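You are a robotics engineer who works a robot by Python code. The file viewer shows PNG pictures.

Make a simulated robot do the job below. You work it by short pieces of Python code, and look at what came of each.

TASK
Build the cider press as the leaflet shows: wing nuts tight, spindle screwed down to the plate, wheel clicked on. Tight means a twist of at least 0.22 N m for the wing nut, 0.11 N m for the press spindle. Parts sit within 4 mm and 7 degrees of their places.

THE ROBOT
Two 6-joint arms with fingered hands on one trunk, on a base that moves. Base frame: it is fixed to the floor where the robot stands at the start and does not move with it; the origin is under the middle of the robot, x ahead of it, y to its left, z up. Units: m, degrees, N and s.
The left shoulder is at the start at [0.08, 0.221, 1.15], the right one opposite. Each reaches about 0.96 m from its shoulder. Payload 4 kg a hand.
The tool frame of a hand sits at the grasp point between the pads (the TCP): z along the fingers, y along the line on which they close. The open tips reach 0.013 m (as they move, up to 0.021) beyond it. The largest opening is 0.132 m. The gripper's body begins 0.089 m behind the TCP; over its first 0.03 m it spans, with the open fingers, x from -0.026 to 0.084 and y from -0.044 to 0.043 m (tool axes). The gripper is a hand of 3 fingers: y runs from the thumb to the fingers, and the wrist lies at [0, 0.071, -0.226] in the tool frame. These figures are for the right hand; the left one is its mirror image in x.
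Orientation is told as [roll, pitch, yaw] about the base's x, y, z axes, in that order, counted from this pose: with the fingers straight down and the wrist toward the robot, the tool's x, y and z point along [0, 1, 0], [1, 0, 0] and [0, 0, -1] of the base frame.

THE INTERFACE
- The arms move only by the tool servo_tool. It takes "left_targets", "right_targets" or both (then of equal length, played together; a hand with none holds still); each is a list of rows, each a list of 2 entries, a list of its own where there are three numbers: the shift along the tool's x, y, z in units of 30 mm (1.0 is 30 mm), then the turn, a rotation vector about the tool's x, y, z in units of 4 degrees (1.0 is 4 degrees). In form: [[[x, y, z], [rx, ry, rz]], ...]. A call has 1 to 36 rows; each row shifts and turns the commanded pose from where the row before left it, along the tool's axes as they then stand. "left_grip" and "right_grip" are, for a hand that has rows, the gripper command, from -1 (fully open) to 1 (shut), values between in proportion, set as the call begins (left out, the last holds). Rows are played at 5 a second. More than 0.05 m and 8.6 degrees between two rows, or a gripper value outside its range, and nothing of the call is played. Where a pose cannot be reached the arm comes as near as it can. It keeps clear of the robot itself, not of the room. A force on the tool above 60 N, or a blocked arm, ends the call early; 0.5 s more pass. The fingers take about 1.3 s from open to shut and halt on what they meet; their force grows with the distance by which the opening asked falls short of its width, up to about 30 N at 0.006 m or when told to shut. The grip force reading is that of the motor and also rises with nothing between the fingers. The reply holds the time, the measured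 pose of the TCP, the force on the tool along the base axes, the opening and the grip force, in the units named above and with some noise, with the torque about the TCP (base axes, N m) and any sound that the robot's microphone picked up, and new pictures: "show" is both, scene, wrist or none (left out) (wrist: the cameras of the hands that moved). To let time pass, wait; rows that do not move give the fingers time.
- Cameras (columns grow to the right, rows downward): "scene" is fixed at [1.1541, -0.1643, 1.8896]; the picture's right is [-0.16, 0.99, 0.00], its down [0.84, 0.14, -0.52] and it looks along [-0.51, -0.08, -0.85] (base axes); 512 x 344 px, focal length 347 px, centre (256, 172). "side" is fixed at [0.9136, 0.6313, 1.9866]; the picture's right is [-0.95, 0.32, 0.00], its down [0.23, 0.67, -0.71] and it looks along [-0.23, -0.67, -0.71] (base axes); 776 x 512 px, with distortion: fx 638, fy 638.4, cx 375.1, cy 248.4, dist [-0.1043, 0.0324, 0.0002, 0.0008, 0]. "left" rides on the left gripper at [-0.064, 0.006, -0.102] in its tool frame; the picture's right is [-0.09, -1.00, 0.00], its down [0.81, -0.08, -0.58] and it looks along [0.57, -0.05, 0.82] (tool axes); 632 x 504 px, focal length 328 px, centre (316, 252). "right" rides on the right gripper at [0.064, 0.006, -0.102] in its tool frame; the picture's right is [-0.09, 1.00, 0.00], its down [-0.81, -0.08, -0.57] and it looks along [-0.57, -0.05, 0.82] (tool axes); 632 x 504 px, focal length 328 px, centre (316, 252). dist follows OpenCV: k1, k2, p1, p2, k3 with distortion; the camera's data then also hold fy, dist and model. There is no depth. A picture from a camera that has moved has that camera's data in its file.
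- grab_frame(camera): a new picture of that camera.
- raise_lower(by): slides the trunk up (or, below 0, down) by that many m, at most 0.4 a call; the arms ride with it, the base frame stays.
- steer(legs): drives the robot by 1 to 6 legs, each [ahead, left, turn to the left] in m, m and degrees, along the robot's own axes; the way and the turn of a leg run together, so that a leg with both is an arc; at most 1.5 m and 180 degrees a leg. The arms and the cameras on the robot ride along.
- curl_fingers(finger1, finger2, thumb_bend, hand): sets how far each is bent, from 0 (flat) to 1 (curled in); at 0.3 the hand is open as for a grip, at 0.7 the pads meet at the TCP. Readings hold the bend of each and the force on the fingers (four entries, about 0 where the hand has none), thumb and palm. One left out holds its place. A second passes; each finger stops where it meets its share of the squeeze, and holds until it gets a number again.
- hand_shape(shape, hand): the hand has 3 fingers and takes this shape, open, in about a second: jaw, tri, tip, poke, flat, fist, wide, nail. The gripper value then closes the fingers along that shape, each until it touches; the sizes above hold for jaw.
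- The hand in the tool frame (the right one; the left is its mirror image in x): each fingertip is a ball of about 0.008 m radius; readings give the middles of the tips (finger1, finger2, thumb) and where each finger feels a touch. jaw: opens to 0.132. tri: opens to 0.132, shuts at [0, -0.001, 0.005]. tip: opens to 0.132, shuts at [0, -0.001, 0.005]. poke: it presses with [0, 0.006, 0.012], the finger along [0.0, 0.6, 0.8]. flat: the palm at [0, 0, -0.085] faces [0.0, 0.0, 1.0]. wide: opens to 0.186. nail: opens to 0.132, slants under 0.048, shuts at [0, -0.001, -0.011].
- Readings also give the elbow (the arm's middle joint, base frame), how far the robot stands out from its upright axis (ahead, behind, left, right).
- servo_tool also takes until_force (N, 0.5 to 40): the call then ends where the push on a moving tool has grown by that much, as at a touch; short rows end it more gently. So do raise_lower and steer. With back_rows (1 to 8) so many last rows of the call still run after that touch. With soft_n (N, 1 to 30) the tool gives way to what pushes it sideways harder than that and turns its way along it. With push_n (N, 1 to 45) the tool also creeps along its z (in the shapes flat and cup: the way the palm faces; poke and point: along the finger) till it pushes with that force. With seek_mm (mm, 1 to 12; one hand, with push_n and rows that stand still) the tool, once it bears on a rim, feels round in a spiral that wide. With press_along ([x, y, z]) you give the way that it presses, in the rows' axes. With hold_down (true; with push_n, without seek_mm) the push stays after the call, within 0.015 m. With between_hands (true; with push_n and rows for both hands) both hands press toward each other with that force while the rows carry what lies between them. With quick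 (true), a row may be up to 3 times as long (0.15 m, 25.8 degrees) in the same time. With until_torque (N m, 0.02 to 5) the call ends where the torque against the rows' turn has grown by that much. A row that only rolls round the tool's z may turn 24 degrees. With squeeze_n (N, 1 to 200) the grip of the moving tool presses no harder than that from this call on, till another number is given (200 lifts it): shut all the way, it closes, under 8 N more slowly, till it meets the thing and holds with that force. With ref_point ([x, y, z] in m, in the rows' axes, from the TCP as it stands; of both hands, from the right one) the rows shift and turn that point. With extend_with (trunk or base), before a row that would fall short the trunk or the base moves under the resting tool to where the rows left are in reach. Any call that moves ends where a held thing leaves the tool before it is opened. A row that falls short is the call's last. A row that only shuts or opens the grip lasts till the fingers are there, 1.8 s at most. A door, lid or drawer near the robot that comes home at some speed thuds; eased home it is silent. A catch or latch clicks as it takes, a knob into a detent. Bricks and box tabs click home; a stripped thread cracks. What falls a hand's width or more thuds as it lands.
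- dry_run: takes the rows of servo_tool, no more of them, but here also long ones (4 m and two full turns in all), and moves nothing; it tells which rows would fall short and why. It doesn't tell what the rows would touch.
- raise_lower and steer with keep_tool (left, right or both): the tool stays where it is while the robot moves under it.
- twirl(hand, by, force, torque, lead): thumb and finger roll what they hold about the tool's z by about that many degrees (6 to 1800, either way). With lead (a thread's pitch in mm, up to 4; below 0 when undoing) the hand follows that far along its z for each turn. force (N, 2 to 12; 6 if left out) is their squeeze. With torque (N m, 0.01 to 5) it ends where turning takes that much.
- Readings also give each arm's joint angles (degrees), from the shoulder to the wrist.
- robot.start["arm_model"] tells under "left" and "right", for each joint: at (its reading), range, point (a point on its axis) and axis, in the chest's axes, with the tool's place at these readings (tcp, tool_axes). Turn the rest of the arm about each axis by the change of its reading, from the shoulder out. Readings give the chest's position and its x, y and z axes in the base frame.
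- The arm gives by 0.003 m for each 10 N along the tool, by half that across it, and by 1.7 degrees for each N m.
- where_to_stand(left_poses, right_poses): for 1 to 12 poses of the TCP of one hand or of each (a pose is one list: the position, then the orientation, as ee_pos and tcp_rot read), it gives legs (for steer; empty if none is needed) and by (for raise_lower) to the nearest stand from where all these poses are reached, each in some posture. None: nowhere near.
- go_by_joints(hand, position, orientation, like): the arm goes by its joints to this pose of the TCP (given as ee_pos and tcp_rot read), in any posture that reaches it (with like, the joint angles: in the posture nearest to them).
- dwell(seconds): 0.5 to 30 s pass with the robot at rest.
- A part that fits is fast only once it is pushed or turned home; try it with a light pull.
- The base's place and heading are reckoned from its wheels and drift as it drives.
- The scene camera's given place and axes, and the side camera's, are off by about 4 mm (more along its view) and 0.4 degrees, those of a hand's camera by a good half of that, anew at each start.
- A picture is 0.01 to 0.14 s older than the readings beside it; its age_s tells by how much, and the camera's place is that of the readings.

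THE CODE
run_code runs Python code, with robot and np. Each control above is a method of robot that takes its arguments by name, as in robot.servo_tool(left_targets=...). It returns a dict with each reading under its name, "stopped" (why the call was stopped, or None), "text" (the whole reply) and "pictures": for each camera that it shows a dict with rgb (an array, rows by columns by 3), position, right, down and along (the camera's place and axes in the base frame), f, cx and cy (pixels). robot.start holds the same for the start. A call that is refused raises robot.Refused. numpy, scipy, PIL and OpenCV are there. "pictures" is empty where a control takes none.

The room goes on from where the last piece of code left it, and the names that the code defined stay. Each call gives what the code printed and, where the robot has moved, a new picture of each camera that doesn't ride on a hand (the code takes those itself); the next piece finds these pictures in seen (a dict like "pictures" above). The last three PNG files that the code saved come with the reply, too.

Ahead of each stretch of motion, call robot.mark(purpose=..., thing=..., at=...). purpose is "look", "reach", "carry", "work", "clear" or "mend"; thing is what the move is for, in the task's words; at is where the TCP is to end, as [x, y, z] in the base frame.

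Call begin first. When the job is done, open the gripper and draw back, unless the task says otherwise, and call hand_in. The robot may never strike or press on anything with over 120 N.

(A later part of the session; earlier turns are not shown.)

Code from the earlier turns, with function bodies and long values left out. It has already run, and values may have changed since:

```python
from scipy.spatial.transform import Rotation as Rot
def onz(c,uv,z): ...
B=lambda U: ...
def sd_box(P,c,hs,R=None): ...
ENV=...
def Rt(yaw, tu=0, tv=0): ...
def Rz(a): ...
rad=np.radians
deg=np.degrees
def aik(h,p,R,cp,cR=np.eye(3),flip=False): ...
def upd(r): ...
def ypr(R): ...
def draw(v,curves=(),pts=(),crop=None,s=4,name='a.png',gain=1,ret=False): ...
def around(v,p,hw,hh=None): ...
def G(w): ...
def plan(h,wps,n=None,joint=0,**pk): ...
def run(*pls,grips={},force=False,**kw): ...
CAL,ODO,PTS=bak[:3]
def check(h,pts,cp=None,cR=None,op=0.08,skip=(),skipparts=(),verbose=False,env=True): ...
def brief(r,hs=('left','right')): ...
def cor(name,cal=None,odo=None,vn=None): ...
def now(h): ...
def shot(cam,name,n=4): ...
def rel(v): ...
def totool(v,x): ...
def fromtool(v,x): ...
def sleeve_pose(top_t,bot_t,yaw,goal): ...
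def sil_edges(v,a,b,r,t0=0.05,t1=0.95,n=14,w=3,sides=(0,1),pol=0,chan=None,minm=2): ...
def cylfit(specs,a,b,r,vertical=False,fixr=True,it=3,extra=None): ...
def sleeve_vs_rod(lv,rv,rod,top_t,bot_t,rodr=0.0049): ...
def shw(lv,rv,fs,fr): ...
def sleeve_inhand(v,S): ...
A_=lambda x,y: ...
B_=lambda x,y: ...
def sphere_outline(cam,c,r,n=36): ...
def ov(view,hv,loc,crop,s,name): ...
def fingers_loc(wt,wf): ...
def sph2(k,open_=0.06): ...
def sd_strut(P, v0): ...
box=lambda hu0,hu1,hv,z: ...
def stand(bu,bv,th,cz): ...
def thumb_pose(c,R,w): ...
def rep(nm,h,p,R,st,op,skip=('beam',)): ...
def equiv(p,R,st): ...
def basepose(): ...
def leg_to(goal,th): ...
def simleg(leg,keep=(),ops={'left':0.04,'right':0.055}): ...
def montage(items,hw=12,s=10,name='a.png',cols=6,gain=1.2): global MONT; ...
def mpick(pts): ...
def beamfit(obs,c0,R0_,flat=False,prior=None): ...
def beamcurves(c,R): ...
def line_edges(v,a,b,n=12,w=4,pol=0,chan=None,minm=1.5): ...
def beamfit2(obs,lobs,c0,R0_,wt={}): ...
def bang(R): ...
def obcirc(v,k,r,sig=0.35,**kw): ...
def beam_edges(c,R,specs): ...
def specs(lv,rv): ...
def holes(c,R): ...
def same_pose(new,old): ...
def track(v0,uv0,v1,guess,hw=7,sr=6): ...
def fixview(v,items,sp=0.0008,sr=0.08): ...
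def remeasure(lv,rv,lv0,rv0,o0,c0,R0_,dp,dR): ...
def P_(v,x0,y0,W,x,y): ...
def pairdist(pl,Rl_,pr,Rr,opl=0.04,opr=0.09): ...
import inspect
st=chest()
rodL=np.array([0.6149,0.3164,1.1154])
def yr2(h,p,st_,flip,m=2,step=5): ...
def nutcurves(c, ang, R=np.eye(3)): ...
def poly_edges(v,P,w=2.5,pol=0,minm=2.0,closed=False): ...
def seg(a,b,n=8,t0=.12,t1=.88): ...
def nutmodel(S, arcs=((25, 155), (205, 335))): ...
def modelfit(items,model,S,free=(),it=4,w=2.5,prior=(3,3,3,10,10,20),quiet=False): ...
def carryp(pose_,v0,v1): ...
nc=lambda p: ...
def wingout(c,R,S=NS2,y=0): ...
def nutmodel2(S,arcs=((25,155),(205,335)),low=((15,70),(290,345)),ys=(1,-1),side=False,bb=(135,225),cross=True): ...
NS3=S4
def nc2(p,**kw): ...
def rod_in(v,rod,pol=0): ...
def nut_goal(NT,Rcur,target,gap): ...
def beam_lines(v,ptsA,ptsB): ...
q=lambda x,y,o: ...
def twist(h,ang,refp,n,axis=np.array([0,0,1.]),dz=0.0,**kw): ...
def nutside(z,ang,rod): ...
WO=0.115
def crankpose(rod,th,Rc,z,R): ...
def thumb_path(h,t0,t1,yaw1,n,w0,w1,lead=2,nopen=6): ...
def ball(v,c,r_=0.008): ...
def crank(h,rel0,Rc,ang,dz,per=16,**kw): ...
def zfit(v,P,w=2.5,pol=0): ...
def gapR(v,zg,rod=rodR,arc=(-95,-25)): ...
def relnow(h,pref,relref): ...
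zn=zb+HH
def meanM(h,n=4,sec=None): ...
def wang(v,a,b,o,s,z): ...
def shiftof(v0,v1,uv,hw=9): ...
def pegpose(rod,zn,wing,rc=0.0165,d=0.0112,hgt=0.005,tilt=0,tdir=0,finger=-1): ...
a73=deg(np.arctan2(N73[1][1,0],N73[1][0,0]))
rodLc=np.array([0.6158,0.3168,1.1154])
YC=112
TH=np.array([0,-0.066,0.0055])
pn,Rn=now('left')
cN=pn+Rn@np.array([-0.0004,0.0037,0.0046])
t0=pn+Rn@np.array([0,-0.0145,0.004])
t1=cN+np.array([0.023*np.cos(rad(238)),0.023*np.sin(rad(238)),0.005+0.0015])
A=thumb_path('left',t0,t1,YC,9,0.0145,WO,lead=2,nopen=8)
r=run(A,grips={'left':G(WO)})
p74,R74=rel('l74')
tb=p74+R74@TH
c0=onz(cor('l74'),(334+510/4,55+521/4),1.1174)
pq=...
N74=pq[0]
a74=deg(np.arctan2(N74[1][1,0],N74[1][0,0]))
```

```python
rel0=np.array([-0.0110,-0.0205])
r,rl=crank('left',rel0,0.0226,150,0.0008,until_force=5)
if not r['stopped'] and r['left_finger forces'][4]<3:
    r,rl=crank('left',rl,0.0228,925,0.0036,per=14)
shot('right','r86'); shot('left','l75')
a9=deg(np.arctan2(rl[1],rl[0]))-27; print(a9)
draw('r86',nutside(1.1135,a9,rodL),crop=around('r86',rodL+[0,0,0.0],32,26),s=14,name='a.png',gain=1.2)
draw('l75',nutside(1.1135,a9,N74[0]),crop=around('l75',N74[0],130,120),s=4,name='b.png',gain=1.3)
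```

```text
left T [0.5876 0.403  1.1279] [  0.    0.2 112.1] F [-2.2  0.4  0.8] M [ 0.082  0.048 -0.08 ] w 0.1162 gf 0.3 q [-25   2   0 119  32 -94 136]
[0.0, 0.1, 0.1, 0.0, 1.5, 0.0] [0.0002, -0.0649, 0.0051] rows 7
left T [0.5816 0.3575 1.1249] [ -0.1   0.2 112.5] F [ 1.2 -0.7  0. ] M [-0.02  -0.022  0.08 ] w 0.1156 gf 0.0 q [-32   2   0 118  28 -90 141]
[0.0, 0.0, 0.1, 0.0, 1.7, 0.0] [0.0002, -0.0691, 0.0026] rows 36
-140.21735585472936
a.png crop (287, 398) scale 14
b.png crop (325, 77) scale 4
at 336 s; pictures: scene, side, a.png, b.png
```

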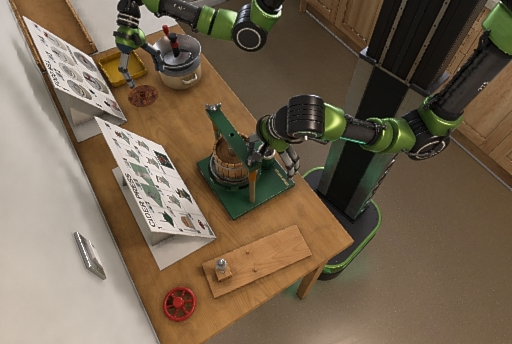

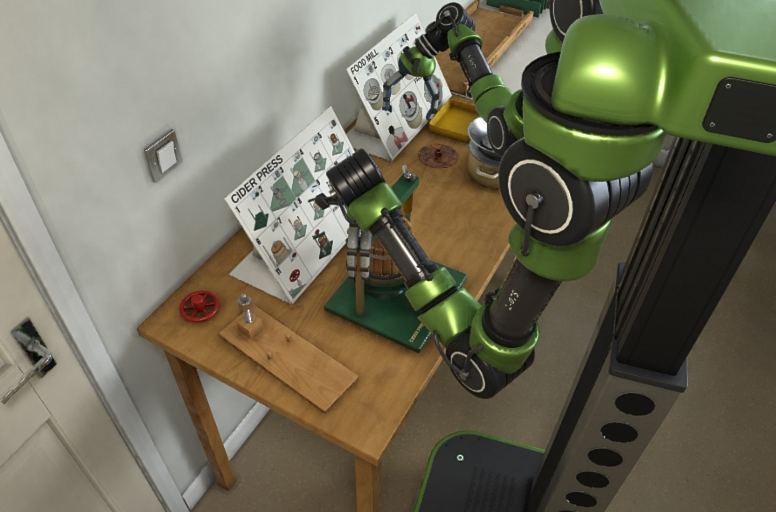

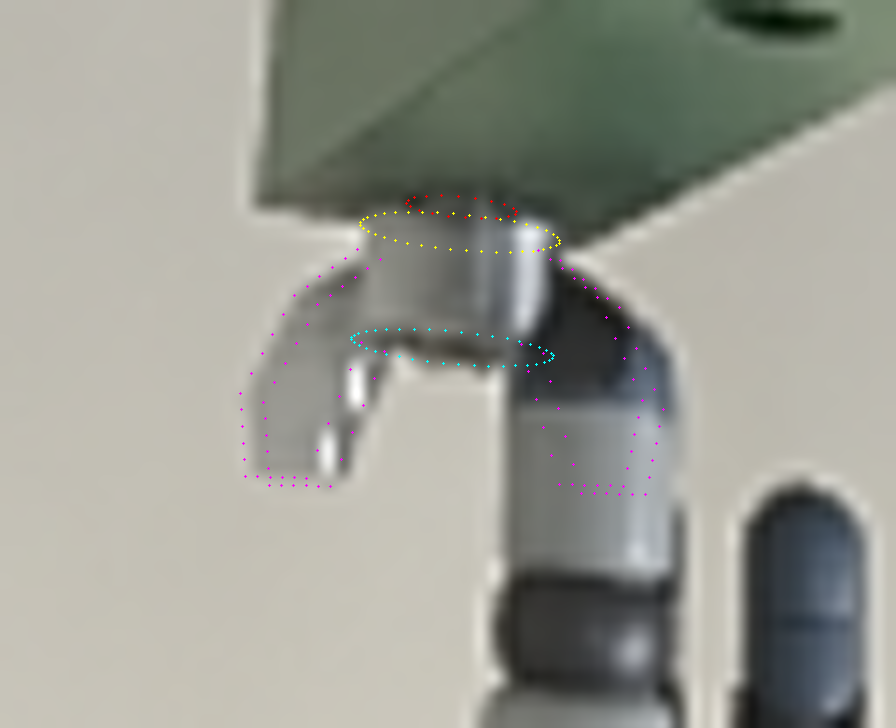

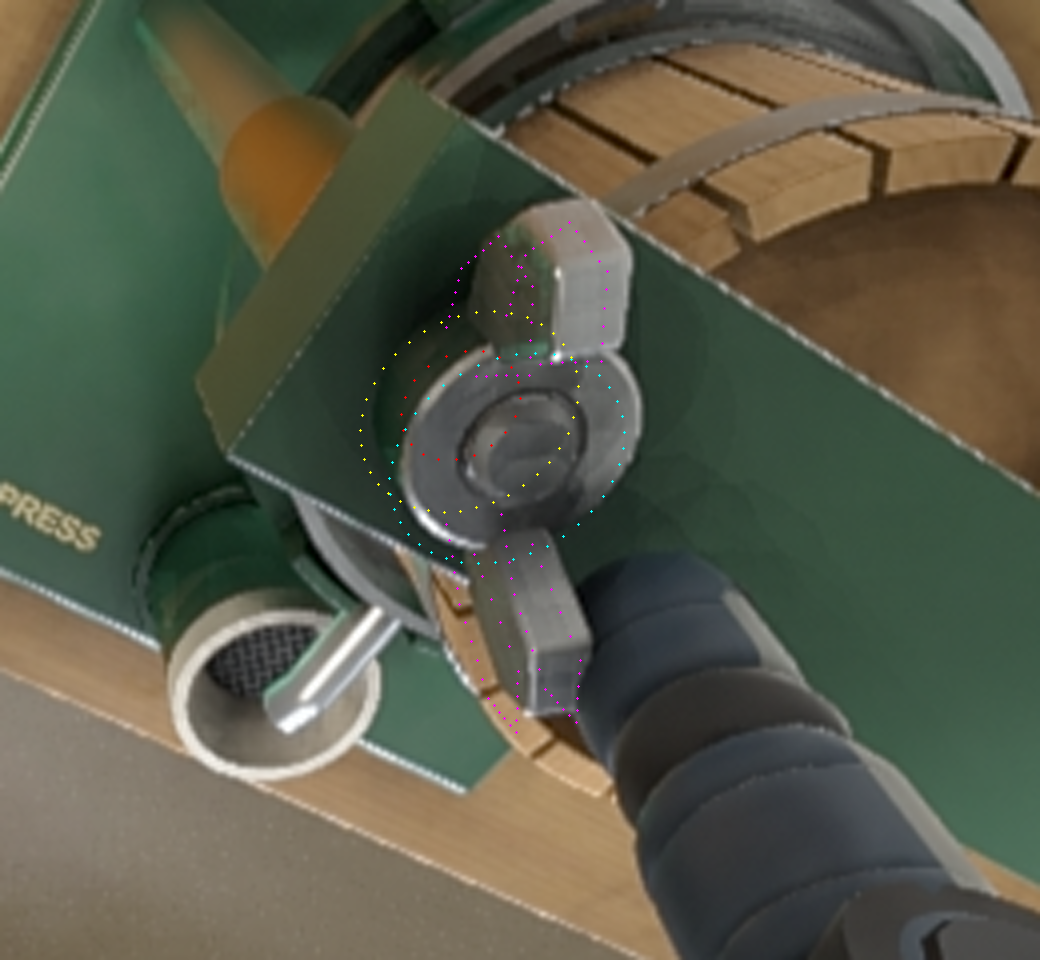

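```python
pref=now('left')[0]; relref=rl.copy(); tot=0
for k in range(4):
    r,rl2=crank('left',rl,0.0228,288,0.0010,per=45,until_force=4.8)
    if r['stopped']: break
    rl=rl2; tot+=288
rn=relnow('left',pref,relref); print('done before',tot,'thumb angle',deg(np.arctan2(rn[1],rn[0])),np.hypot(*rn))
shot('right','r87'); shot('left','l76')
a9=deg(np.arctan2(rn[1],rn[0]))-26; print(a9)
draw('r87',nutside(zn,a9,rodL),crop=around('r87',rodL+[0,0,0.0],32,26),s=14,name='a.png',gain=1.2)
draw('l76',nutside(zn,a9,N74[0]),crop=around('l76',N74[0],130,120),s=4,name='b.png',gain=1.3)
```

```text
left T [0.6082 0.3639 1.1232] [ -0.1   0.1 112.6] F [ 1.5  1.5 -0.8] M [ 0.043 -0.012  0.07 ] w 0.1143 gf 0.1 q [-30   6   0 114  29 -90 139]
[0.0, 0.0, 0.1, 0.0, 1.7, 0.0] [-0.0002, -0.067, 0.0045] rows 36
STOPPED: stopped in row 22 (left hand): the force on the tool changed by as much as was asked; the commanded pose now lies on the row's line, as far along as the tool got
left T [0.5688 0.3863 1.1246] [  0.    0.1 111.7] F [-0.5 -1.7  0.3] M [-0.026 -0.044 -0.07 ] w 0.1167 gf 0.0 q [-28   0   0 121  30 -93 138]
[0.0, 0.0, 0.1, 0.0, 1.5, 0.0] [0.0005, -0.0638, 0.0045] rows 36
done before 288 thumb angle 161.97241515911122 0.02420036854275674
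135.97241515911122
a.png crop (288, 397) scale 14
b.png crop (410, 77) scale 4
at 349 s; pictures: scene, side, a.png, b.png
```

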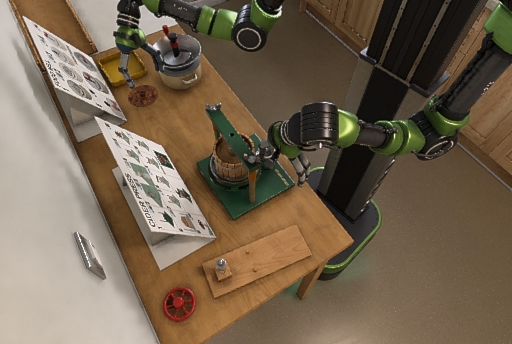

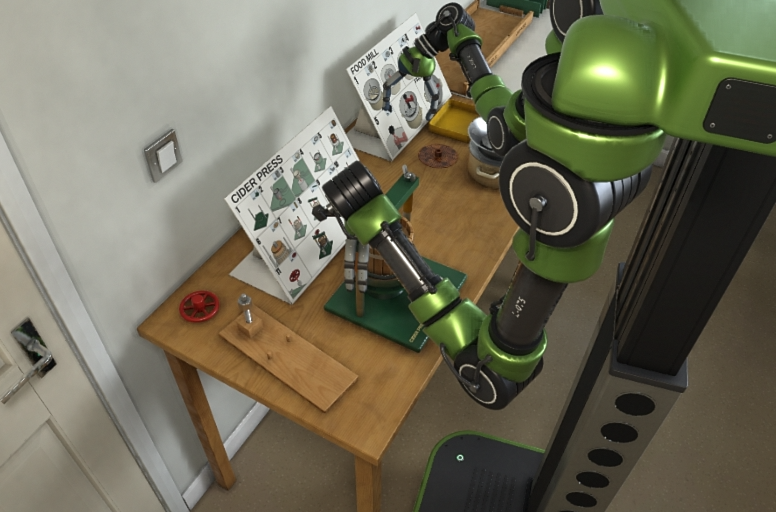

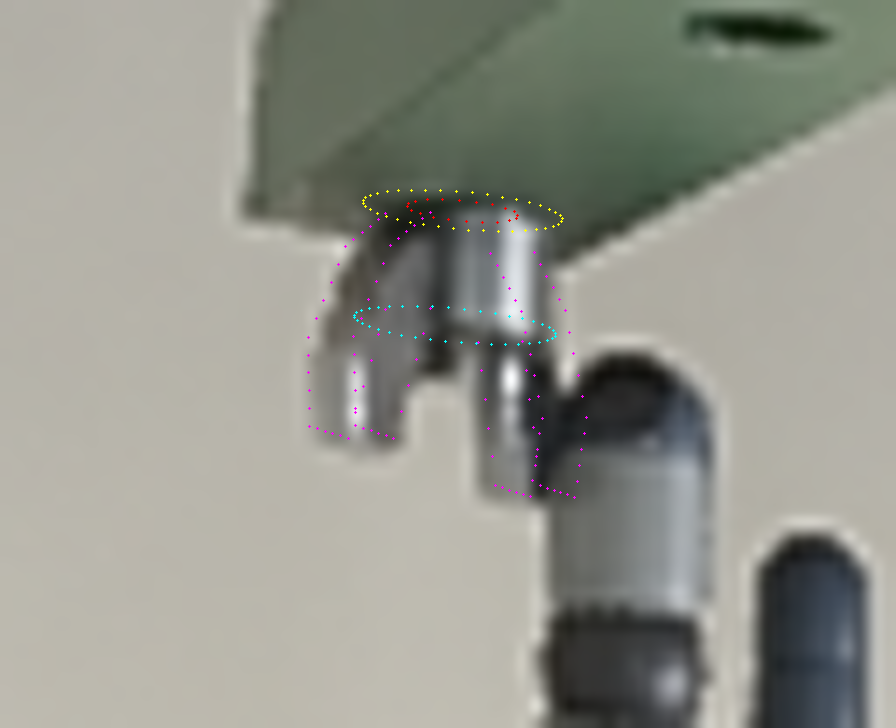

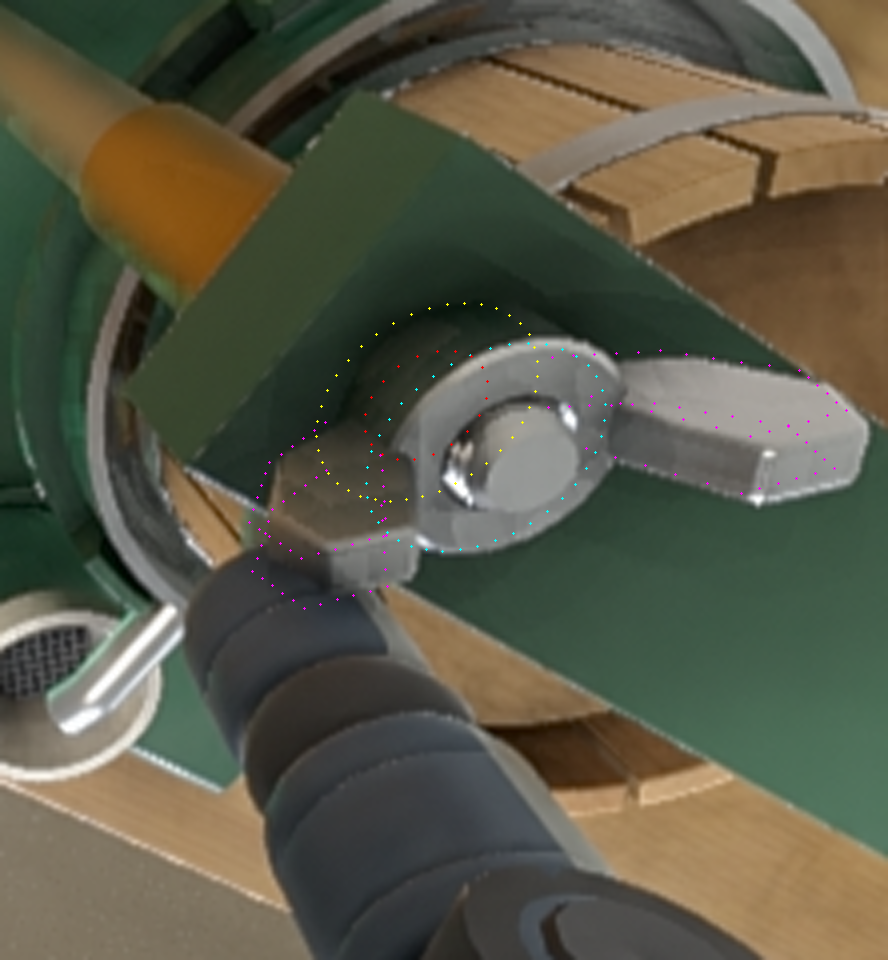

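```python
rl=rn/np.hypot(*rn)*0.0228; tot=0
for k in range(4):
    r,rl2=crank('left',rl,0.0228,120,0.0005,per=45,until_force=4.5)
    if r['stopped']: break
    rl=rl2; tot+=120
rn=relnow('left',pref,relref); print('done before',tot,'thumb angle',deg(np.arctan2(rn[1],rn[0])),np.hypot(*rn))
shot('right','r88'); shot('left','l77')
a9=deg(np.arctan2(rn[1],rn[0]))-26; print(a9)
draw('r88',nutside(zn,a9,rodL),crop=around('r88',rodL+[0,0,0.0],32,26),s=14,name='a.png',gain=1.2)
draw('l77',nutside(zn,a9,N74[0]),crop=around('l77',N74[0],130,120),s=4,name='b.png',gain=1.3)
```

```text
STOPPED: stopped in row 4 (left hand): the force on the tool changed by as much as was asked; the commanded pose now lies on the row's line, as far along as the tool got
left T [0.5685 0.3898 1.1247] [  0.    0.  111.6] F [-3.1 -0.8 -0.9] M [ 0.007  0.007 -0.16 ] w 0.1154 gf 0.0 q [-27   0   0 121  31 -93 137]
[0.0, 0.1, 0.1, 0.0, 2.4, 0.1] [0.0002, -0.0659, 0.0045] rows 15
done before 0 thumb angle 151.4557448279162 0.024262675491153938
125.45574482791619
a.png crop (288, 397) scale 14
b.png crop (414, 84) scale 4
at 350 s; pictures: scene, side, a.png, b.png
```

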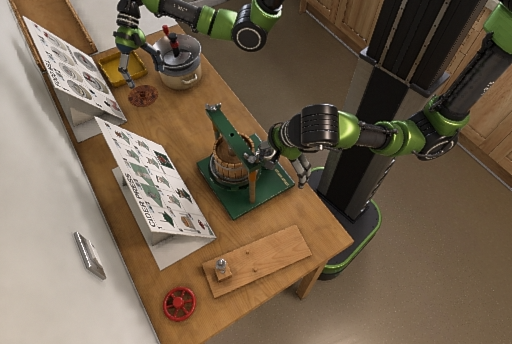

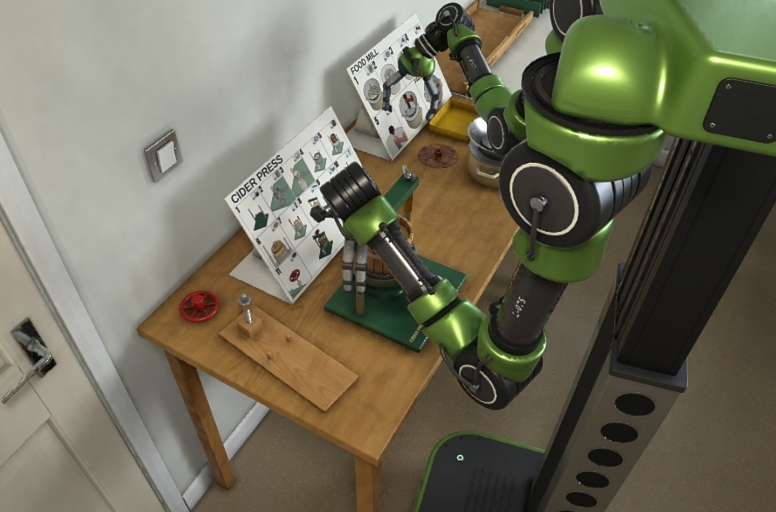

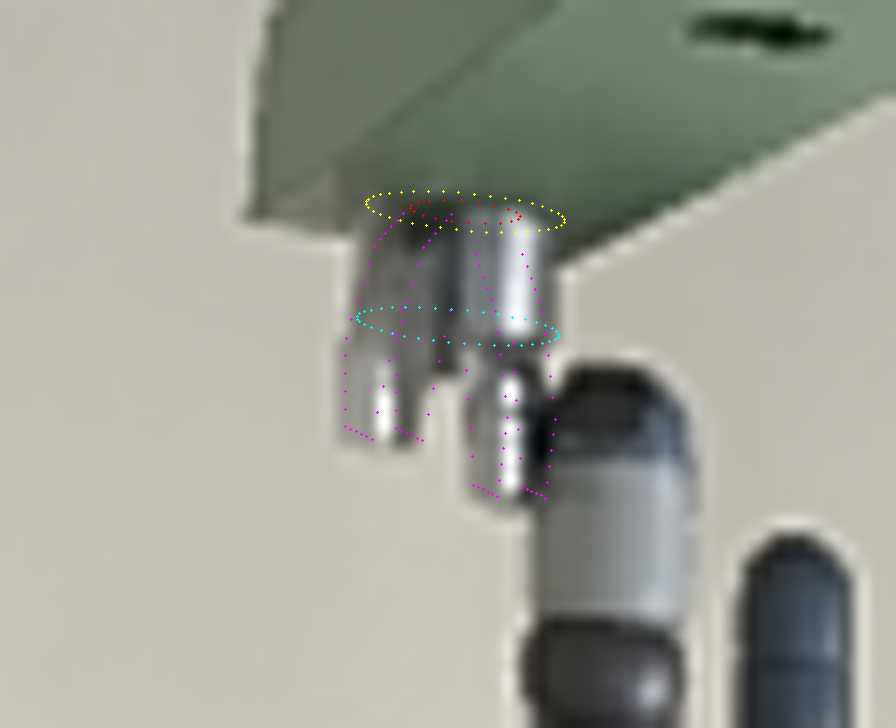

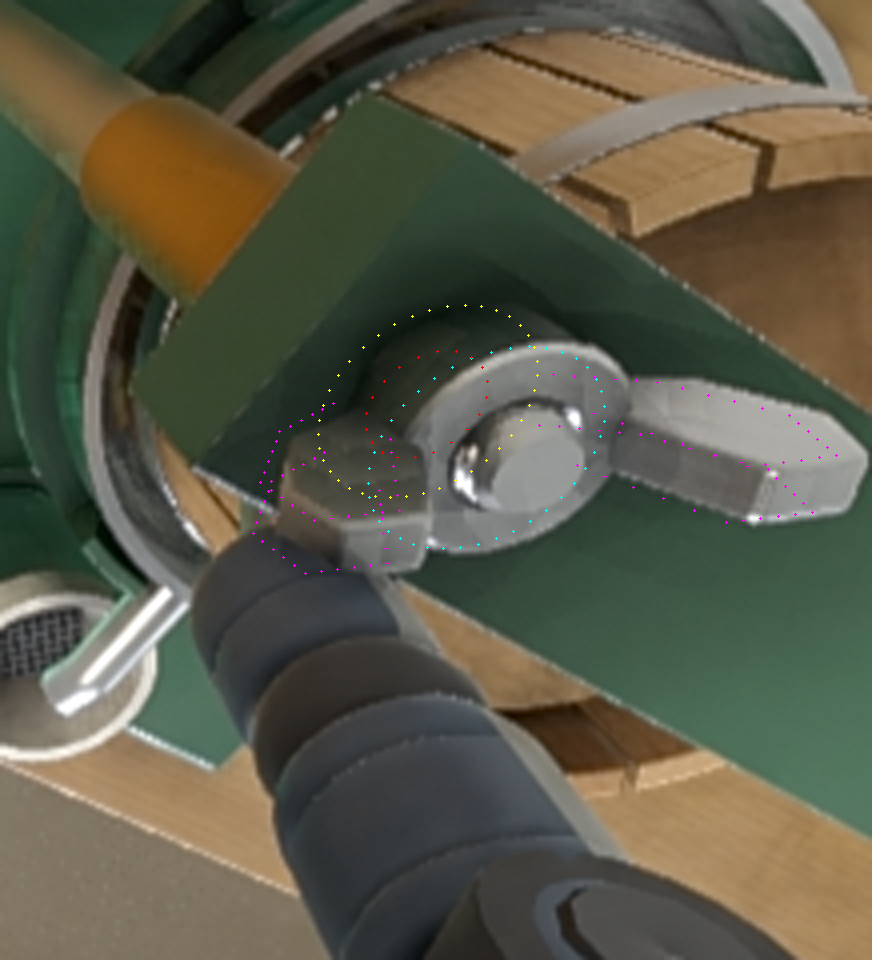

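```python
c0=onz(cor('l77'),(414+518/4,84+450/4),zn)
_,pq=modelfit([dict(views=['l77'],c=c0,R=Rz(rad(123-180)),kw=dict(low=(),bb=(179,181)),prior=(3,3,.05,.05,.05,20))],nutmodel2,NS3,it=5,w=2.5); N77=pq[0]; a77=deg(np.arctan2(N77[1][1,0],N77[1][0,0]))+180
print(N77[0],a77)
rodLc=np.array([0.6155,0.3163,1.1154])
pg,Rg,wy,cT,yw=pegpose(rodLc,zn,a77,rc=0.018,d=0.0113,hgt=0.005,finger=1); print(yw,wy,cT)
for a in (0,15,35):
    R_=Rz(rad(-a))@Rg; rep(f' twist {a}','left',pg+Rg@cT-R_@cT,R_,st,wy,skip=('rods',))
rep('above','left',pg+[0,0,0.022],Rg,st,wy,skip=('rods',))
```

```text
n 91 med 0.48 {}
[0.6158 0.3143 1.111 ] 125.6714151479949
141.3927983415498 0.02477695427566899 [ 0.006  -0.0003  0.0042]
 twist 0 [-39   8   0 111   7 -79 170] 2 {'leaf': (0.033, 'fing'), 'beam': (0.009, 'fing')}
 twist 15 [-37   9   0 109  18 -82 155] 17 {'leaf': (0.033, 'fing'), 'beam': (0.009, 'fing')}
 twist 35 [-34  11   0 106  30 -89 137] 26 {'beam': (0.009, 'fing')}
above [-39   9   0 113   7 -83 171] 1 {'beam': (0.031, 'fing')}
at 350 s; pictures: none, as the robot has not moved
```

```python
pn,Rn=now('left'); cN=pn+rel('l77')[1].T.T@totool('l77',N77[0]); print(cN, (pn+Rn@TH-cN)*1000)
cT=np.array([0.006,-0.0003,0.0045]); RF=Rt(138.5); zc=zn+0.005
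def thp(x,y,yaw): R=Rt(yaw); return (np.array([cN[0]+x,cN[1]+y,zc])-R@np.array([0,-0.066,0.0045]),R)
pF=np.array([cN[0],cN[1],zc])-RF@cT
w=[thp(-0.030,-0.012,115),thp(-0.012,-0.042,122),thp(0.022,-0.054,131),(pF,RF)]
A=plan('left',w,step=0.02,rnd=0.015); check('left',A['pts'],op=WO,skip=('rods','beam'))
def wingdist(P,ang):
    d=np.array([np.cos(rad(ang)),np.sin(rad(ang))]); x=(P-cN)[:2]; s=np.clip(x@d,-0.0236,0.0236); return min(np.linalg.norm(x-s*d)-0.0028,np.linalg.norm(x)-0.011)
for p,R in A['pts']: print([round((wingdist(p+R@np.array(t),125)-0.008)*1000) for t in ([0,-0.066,0],[0.012,0.065,0],[-0.012,0.065,0])])
```

```text
[0.6158 0.3143 1.111 ] [-21.5639  13.0862   8.9199]
left rows 8 margin 5 max dq 5 clear (0.002, 'leaf', 'fing', 7) q end [-38.   7.   0. 111.   9. -79. 167.]
[6, 114, 111]
[10, 104, 99]
[15, 92, 85]
[20, 77, 69]
[19, 62, 53]
[23, 47, 41]
[29, 37, 35]
[33, 33, 33]
at 350 s; pictures: none, as the robot has not moved
```

```python
for z in (0.85,0.95,1.05,1.11,1.15,1.2): print(z,[round(float(ENV['leaf'](np.array([[u,0.27,z]]))[0]),3) for u in (0.665,0.70,0.74,0.78,0.82,0.86)])
S=sph2(aik('left',pF,RF,*st,False),WO); P=np.array([s[0] for s in S]); d=ENV['leaf'](P)-np.array([s[1] for s in S]); i=d.argmin(); print(S[i],d[i])
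print({k:v.round(3) for k,v in PTS.items() if 'lea' in k.lower() or k.startswith('L')})
draw('side',[],crop=(200,80,460,340),s=4,name='a.png') if False else None
shot('scene','c77'); shot('side','s77')
draw('c77',[],pts=[S[i][0]],crop=(80,90,310,290),s=5,name='a.png'); draw('s77',[],pts=[S[i][0]],crop=(210,90,470,340),s=4,name='b.png')
```

```text
0.85 [0.012, 0.012, 0.035, 0.058, 0.08, 0.103]
0.95 [0.011, 0.012, 0.035, 0.057, 0.08, 0.103]
1.05 [0.011, 0.012, 0.035, 0.057, 0.08, 0.103]
1.11 [0.01, 0.012, 0.035, 0.057, 0.08, 0.103]
1.15 [0.029, 0.03, 0.044, 0.063, 0.084, 0.106]
1.2 [0.078, 0.078, 0.084, 0.096, 0.111, 0.128]
(array([0.6686, 0.2756, 1.1165]), 0.008, 'fing') 0.0024891579785732768
{'leaf TL': array([0.927, 0.357, 1.103]), 'leaf TR': array([ 0.922, -0.064,  1.102]), 'leaf BL': array([0.775, 0.359, 0.85 ]), 'leaf BR': array([ 0.77 , -0.061,  0.842]), 'leaf foot': array([0.968, 0.355, 0.841]), 'leaf foot R': array([ 0.962, -0.065,  0.843])}
a.png crop (80, 90) scale 5
b.png crop (210, 90) scale 4
at 350 s; pictures: a.png, b.png
```

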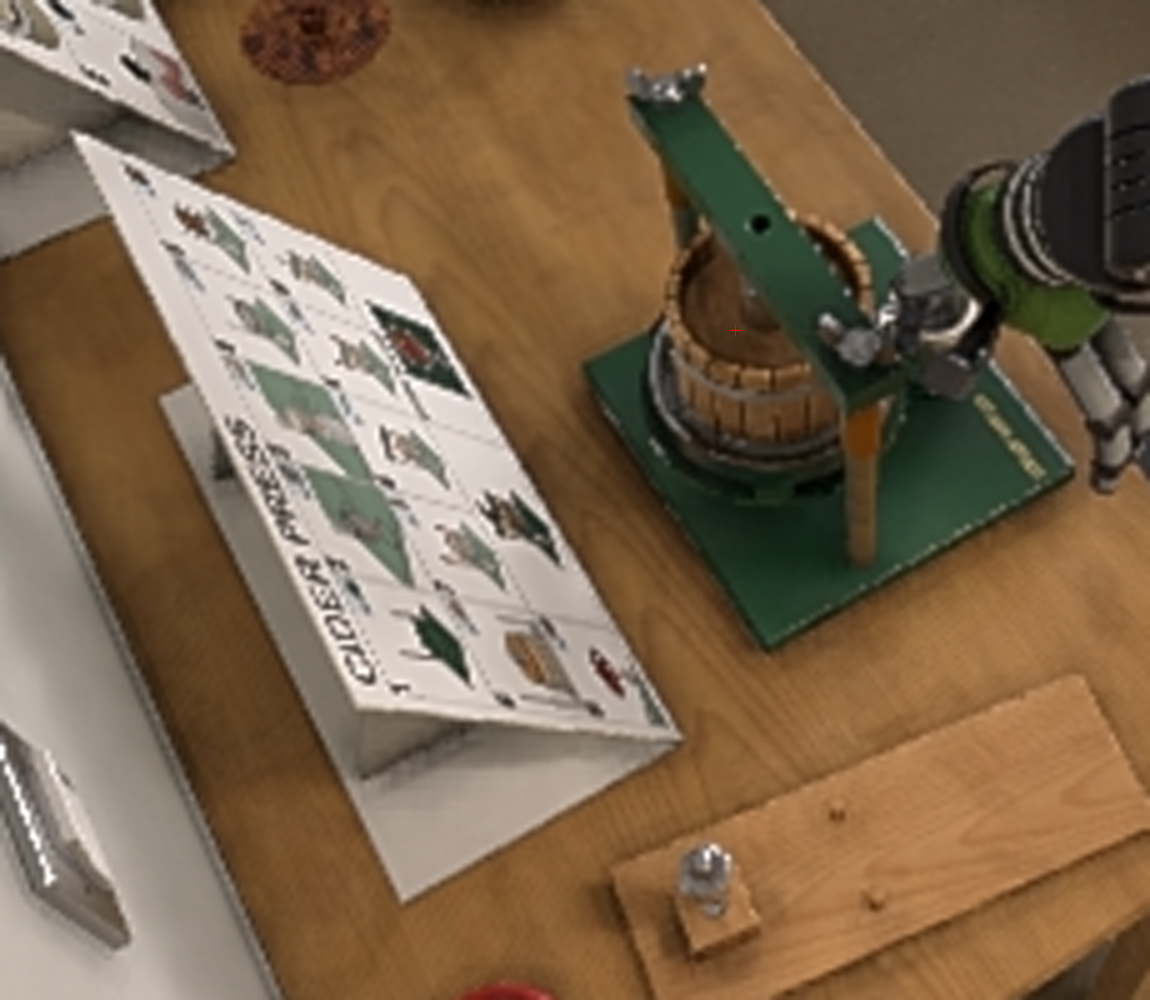

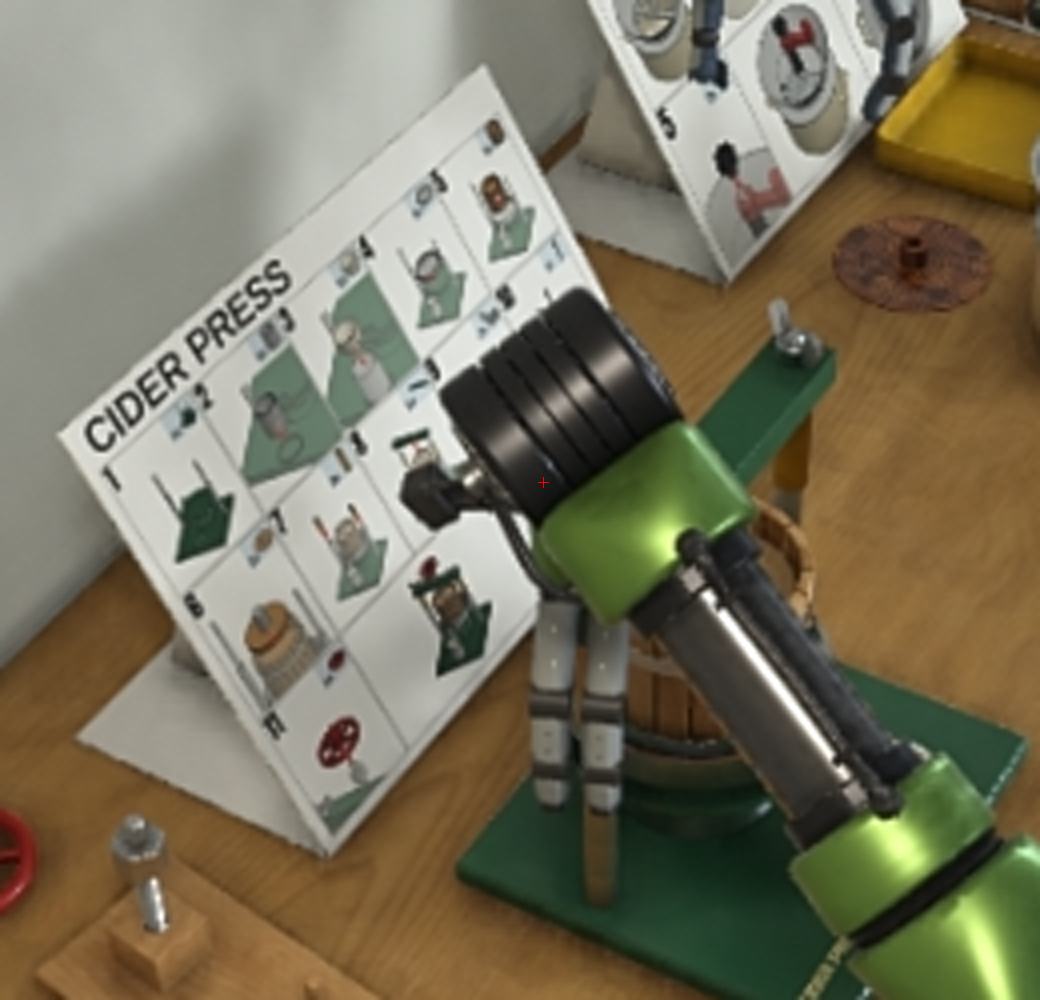

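```python
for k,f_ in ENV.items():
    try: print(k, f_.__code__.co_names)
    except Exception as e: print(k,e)
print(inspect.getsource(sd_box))
_Rleaf=Rot.from_euler('y',30.8,degrees=True).as_matrix()
ENV['leaf']=lambda P,_R=_Rleaf:sd_box(P,(0.851,0.147,0.975),(0.004,0.212,0.149),_R)
print([round(float(ENV['leaf'](np.array([PTS[k]]))[0]),3) for k in ('leaf TL','leaf TR','leaf BL','leaf BR')])
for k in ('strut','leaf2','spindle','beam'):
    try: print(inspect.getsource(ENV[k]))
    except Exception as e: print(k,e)
check('left',A['pts'],op=WO,skip=('rods','beam'))
```

```text
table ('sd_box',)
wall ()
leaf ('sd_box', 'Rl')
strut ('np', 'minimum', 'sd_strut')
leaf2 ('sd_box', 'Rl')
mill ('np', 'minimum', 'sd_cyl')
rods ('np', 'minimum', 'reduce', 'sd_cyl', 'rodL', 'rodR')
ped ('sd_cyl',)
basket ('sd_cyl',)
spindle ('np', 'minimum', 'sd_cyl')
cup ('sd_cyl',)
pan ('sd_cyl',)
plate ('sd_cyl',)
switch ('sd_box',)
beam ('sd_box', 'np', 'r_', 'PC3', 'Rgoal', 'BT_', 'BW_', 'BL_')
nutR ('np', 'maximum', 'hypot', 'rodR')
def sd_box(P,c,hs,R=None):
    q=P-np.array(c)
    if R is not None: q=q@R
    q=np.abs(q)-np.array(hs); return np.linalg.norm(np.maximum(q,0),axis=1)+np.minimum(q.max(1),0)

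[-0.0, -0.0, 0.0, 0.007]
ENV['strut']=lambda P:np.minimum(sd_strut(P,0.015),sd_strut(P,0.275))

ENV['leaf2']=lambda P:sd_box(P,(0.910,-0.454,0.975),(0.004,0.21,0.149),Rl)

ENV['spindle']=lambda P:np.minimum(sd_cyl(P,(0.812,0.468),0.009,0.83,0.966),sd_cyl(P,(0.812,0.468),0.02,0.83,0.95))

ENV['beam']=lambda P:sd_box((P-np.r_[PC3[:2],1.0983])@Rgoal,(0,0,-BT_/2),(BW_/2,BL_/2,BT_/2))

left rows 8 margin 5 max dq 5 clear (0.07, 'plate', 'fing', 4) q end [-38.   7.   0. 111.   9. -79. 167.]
at 350 s; pictures: none, as the robot has not moved
```

```python
ENV['leaf2']=lambda P,_R=_Rleaf:sd_box(P,(0.910,-0.454,0.975),(0.004,0.21,0.149),_R)
robot.mark(purpose='work',thing='wing nut',at=[float(x) for x in B(pF)])
r=run(A); print(r['left_fingertips'])
shot('left','l78'); shot('right','r89')
p78,R78=rel('l78')
draw('l78',nutside(zn,125,p78+R78@cT),crop=(207,124,427,324),s=5,name='a.png',gain=1.3)
```

```text
left T [0.6178 0.3233 1.1185] [  0.1   0.1 139.3] F [ 0.1  0.3 -0.3] M [-0.023  0.034  0.   ] w 0.1154 gf 0.1 q [-38   7   0 112   9 -79 168]
  at [0.6188 0.322  1.1177] [  0.03   0.12 138.9 ] err mm [-0.8  3.  -2.8]
[[-0.0113, 0.0648, 0.0062], [0.0122, 0.065, 0.0058], [-0.0002, -0.0674, 0.004]]
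a.png crop (207, 124) scale 5
at 352 s; pictures: scene, side, a.png
```

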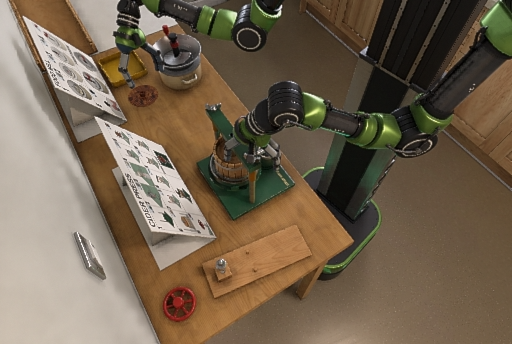

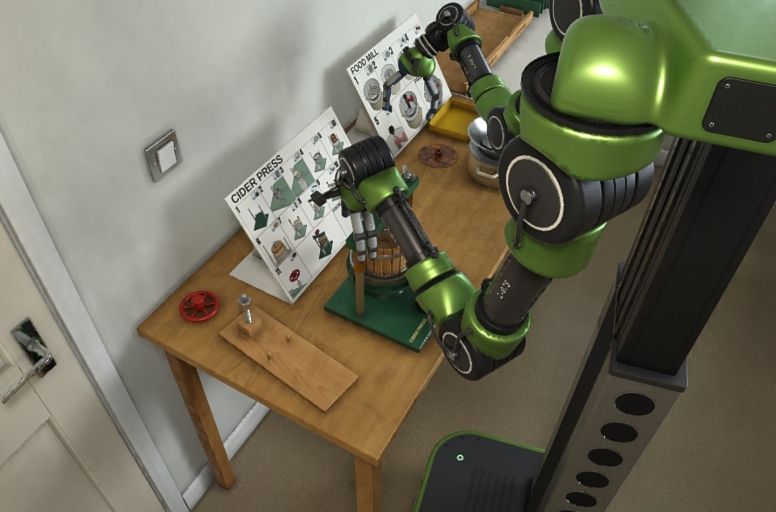

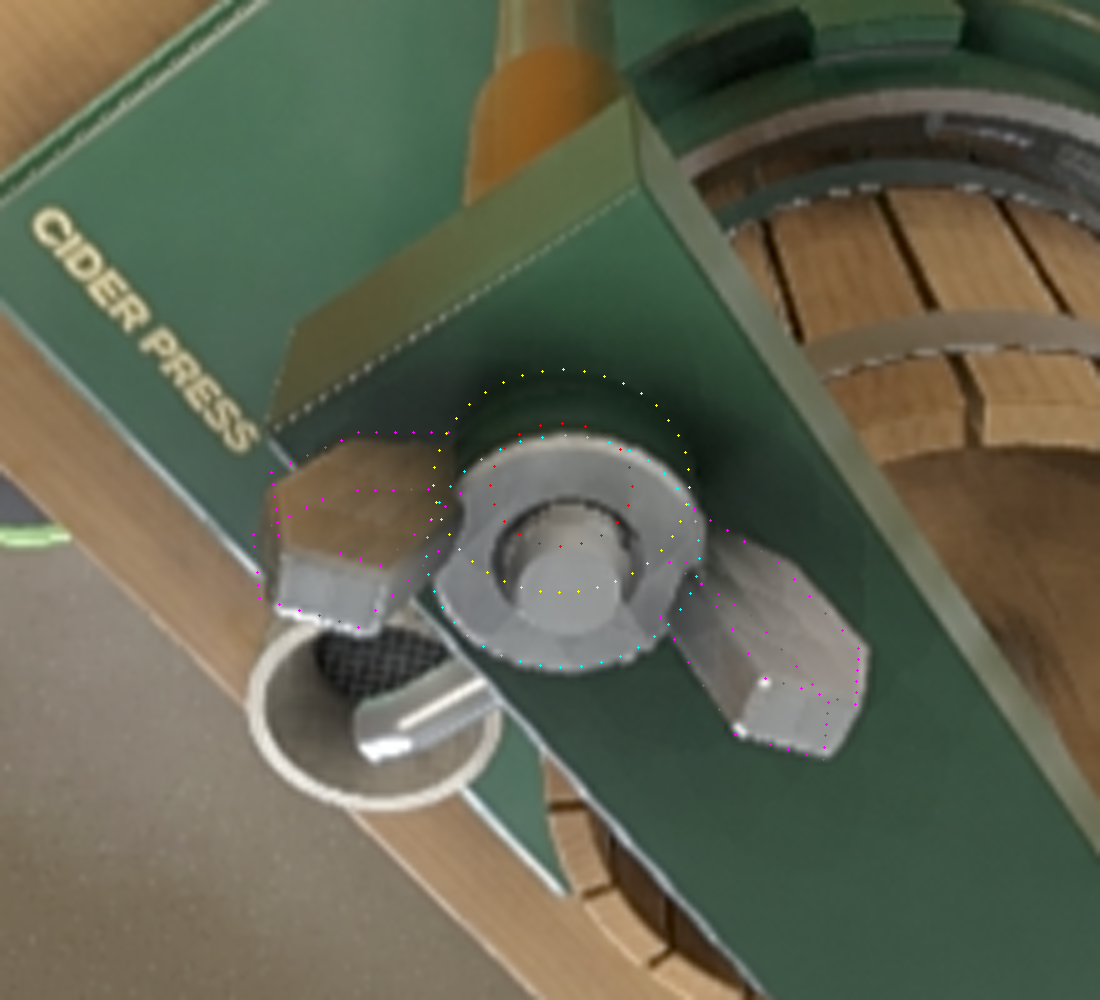

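```python
rows=[[[0.0002/0.03,-0.0004/0.03,-0.002/0.03],[0,0,0]]]+[[[0,0,0],[0,0,0]]]*5
r=upd(robot.servo_tool(left_targets=rows,left_grip=G(0.025))); brief(r,('left',))
print(r['left_finger forces'],r['left_fingertips'],r.get('left_touch'))
shot('left','l79'); shot('right','r90')
draw('l79',[],crop=(187,124,447,324),s=4,name='a.png',gain=1.3)
draw('r90',[],crop=around('r90',rodL+[0,0,0.0],36,28),s=12,name='b.png',gain=1.2)
```

```text
left T [0.6189 0.3217 1.1195] [ -0.1   0.2 139.2] F [ 0.  -0.1 -1.1] M [-0.007  0.007  0.1  ] w 0.025 gf 6.2 q [-39   7   0 112   9 -79 168]
[0.1, 1.9, 0.0, 0.0, 2.1, 0.1] [[-0.0116, 0.02, 0.0049], [0.0116, 0.0213, 0.0054], [0.0, -0.0204, 0.0038]] [None, [0.0049, 0.0197, 0.0049], [0.0067, -0.018, 0.0044]]
a.png crop (187, 124) scale 4
b.png crop (283, 395) scale 12
at 354 s; pictures: scene, side, a.png, b.png
```

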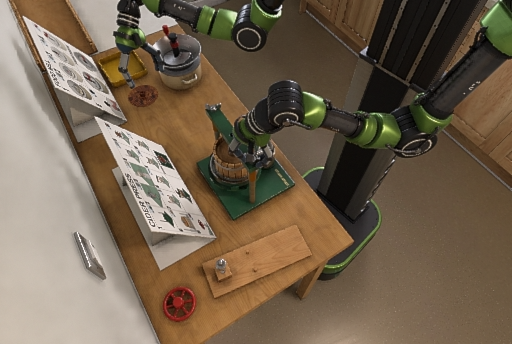

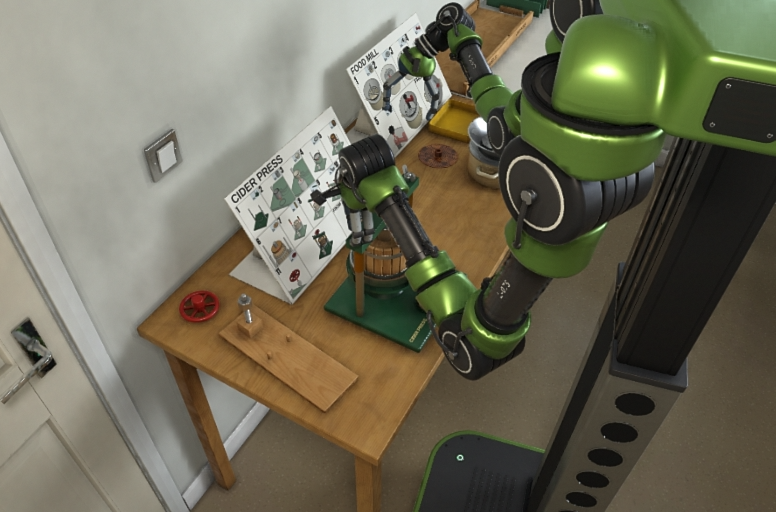

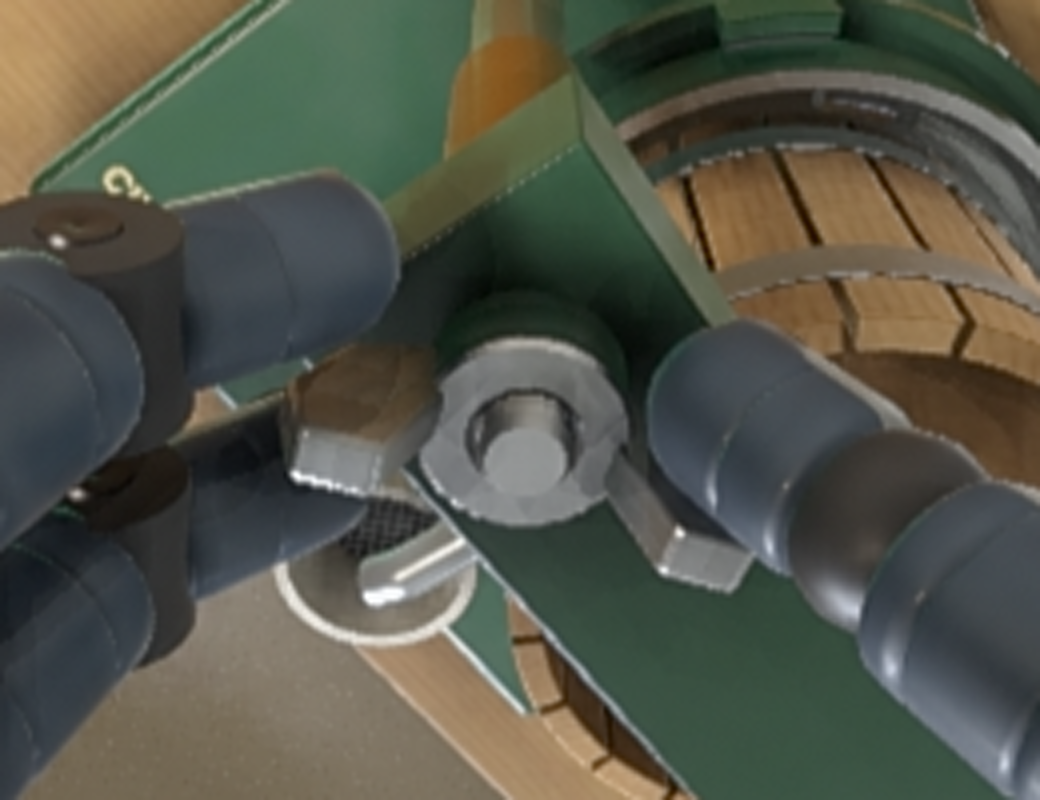

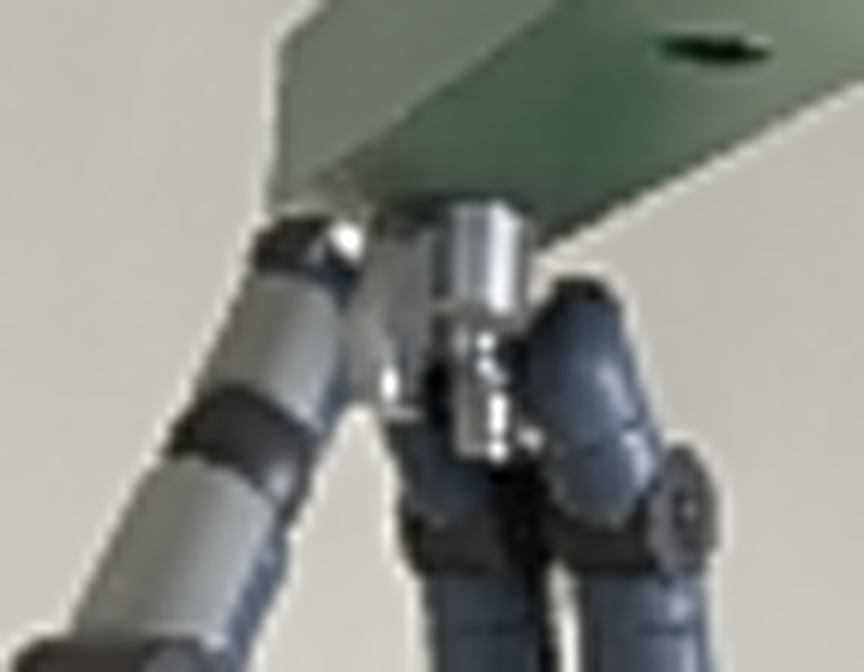

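```python
r=twist('left',44,[0.006,0.0,0.0045],22,until_torque=0.26)
print(r['left_fingertips'],r.get('left_touch'))
shot('left','l80'); shot('right','r91')
draw('l80',[],crop=(187,124,447,324),s=4,name='a.png',gain=1.3)
draw('r91',[],crop=around('r90',rodL+[0,0,0.0],36,28),s=12,name='b.png',gain=1.2)
```

```text
STOPPED: stopped in row 14 (left hand): the torque grew by the amount asked; the commanded pose is now the measured one
left T [0.621  0.3193 1.1224] [  0.2  -0.1 115.1] F [-0.5  1.6 -0.6] M [0.005 0.036 0.25 ] w 0.0233 gf 0.6 q [-35  10   0 108  25 -86 145]
[0.1, 5.3, 0.0, 0.0, 6.3, 0.1]
[[-0.0116, 0.02, 0.0049], [0.0114, 0.0208, 0.0054], [0.0002, -0.0191, 0.0036]] [None, [0.0058, 0.0195, 0.006], [0.0067, -0.0183, 0.0042]]
a.png crop (187, 124) scale 4
b.png crop (283, 395) scale 12
at 359 s; pictures: scene, side, a.png, b.png
```

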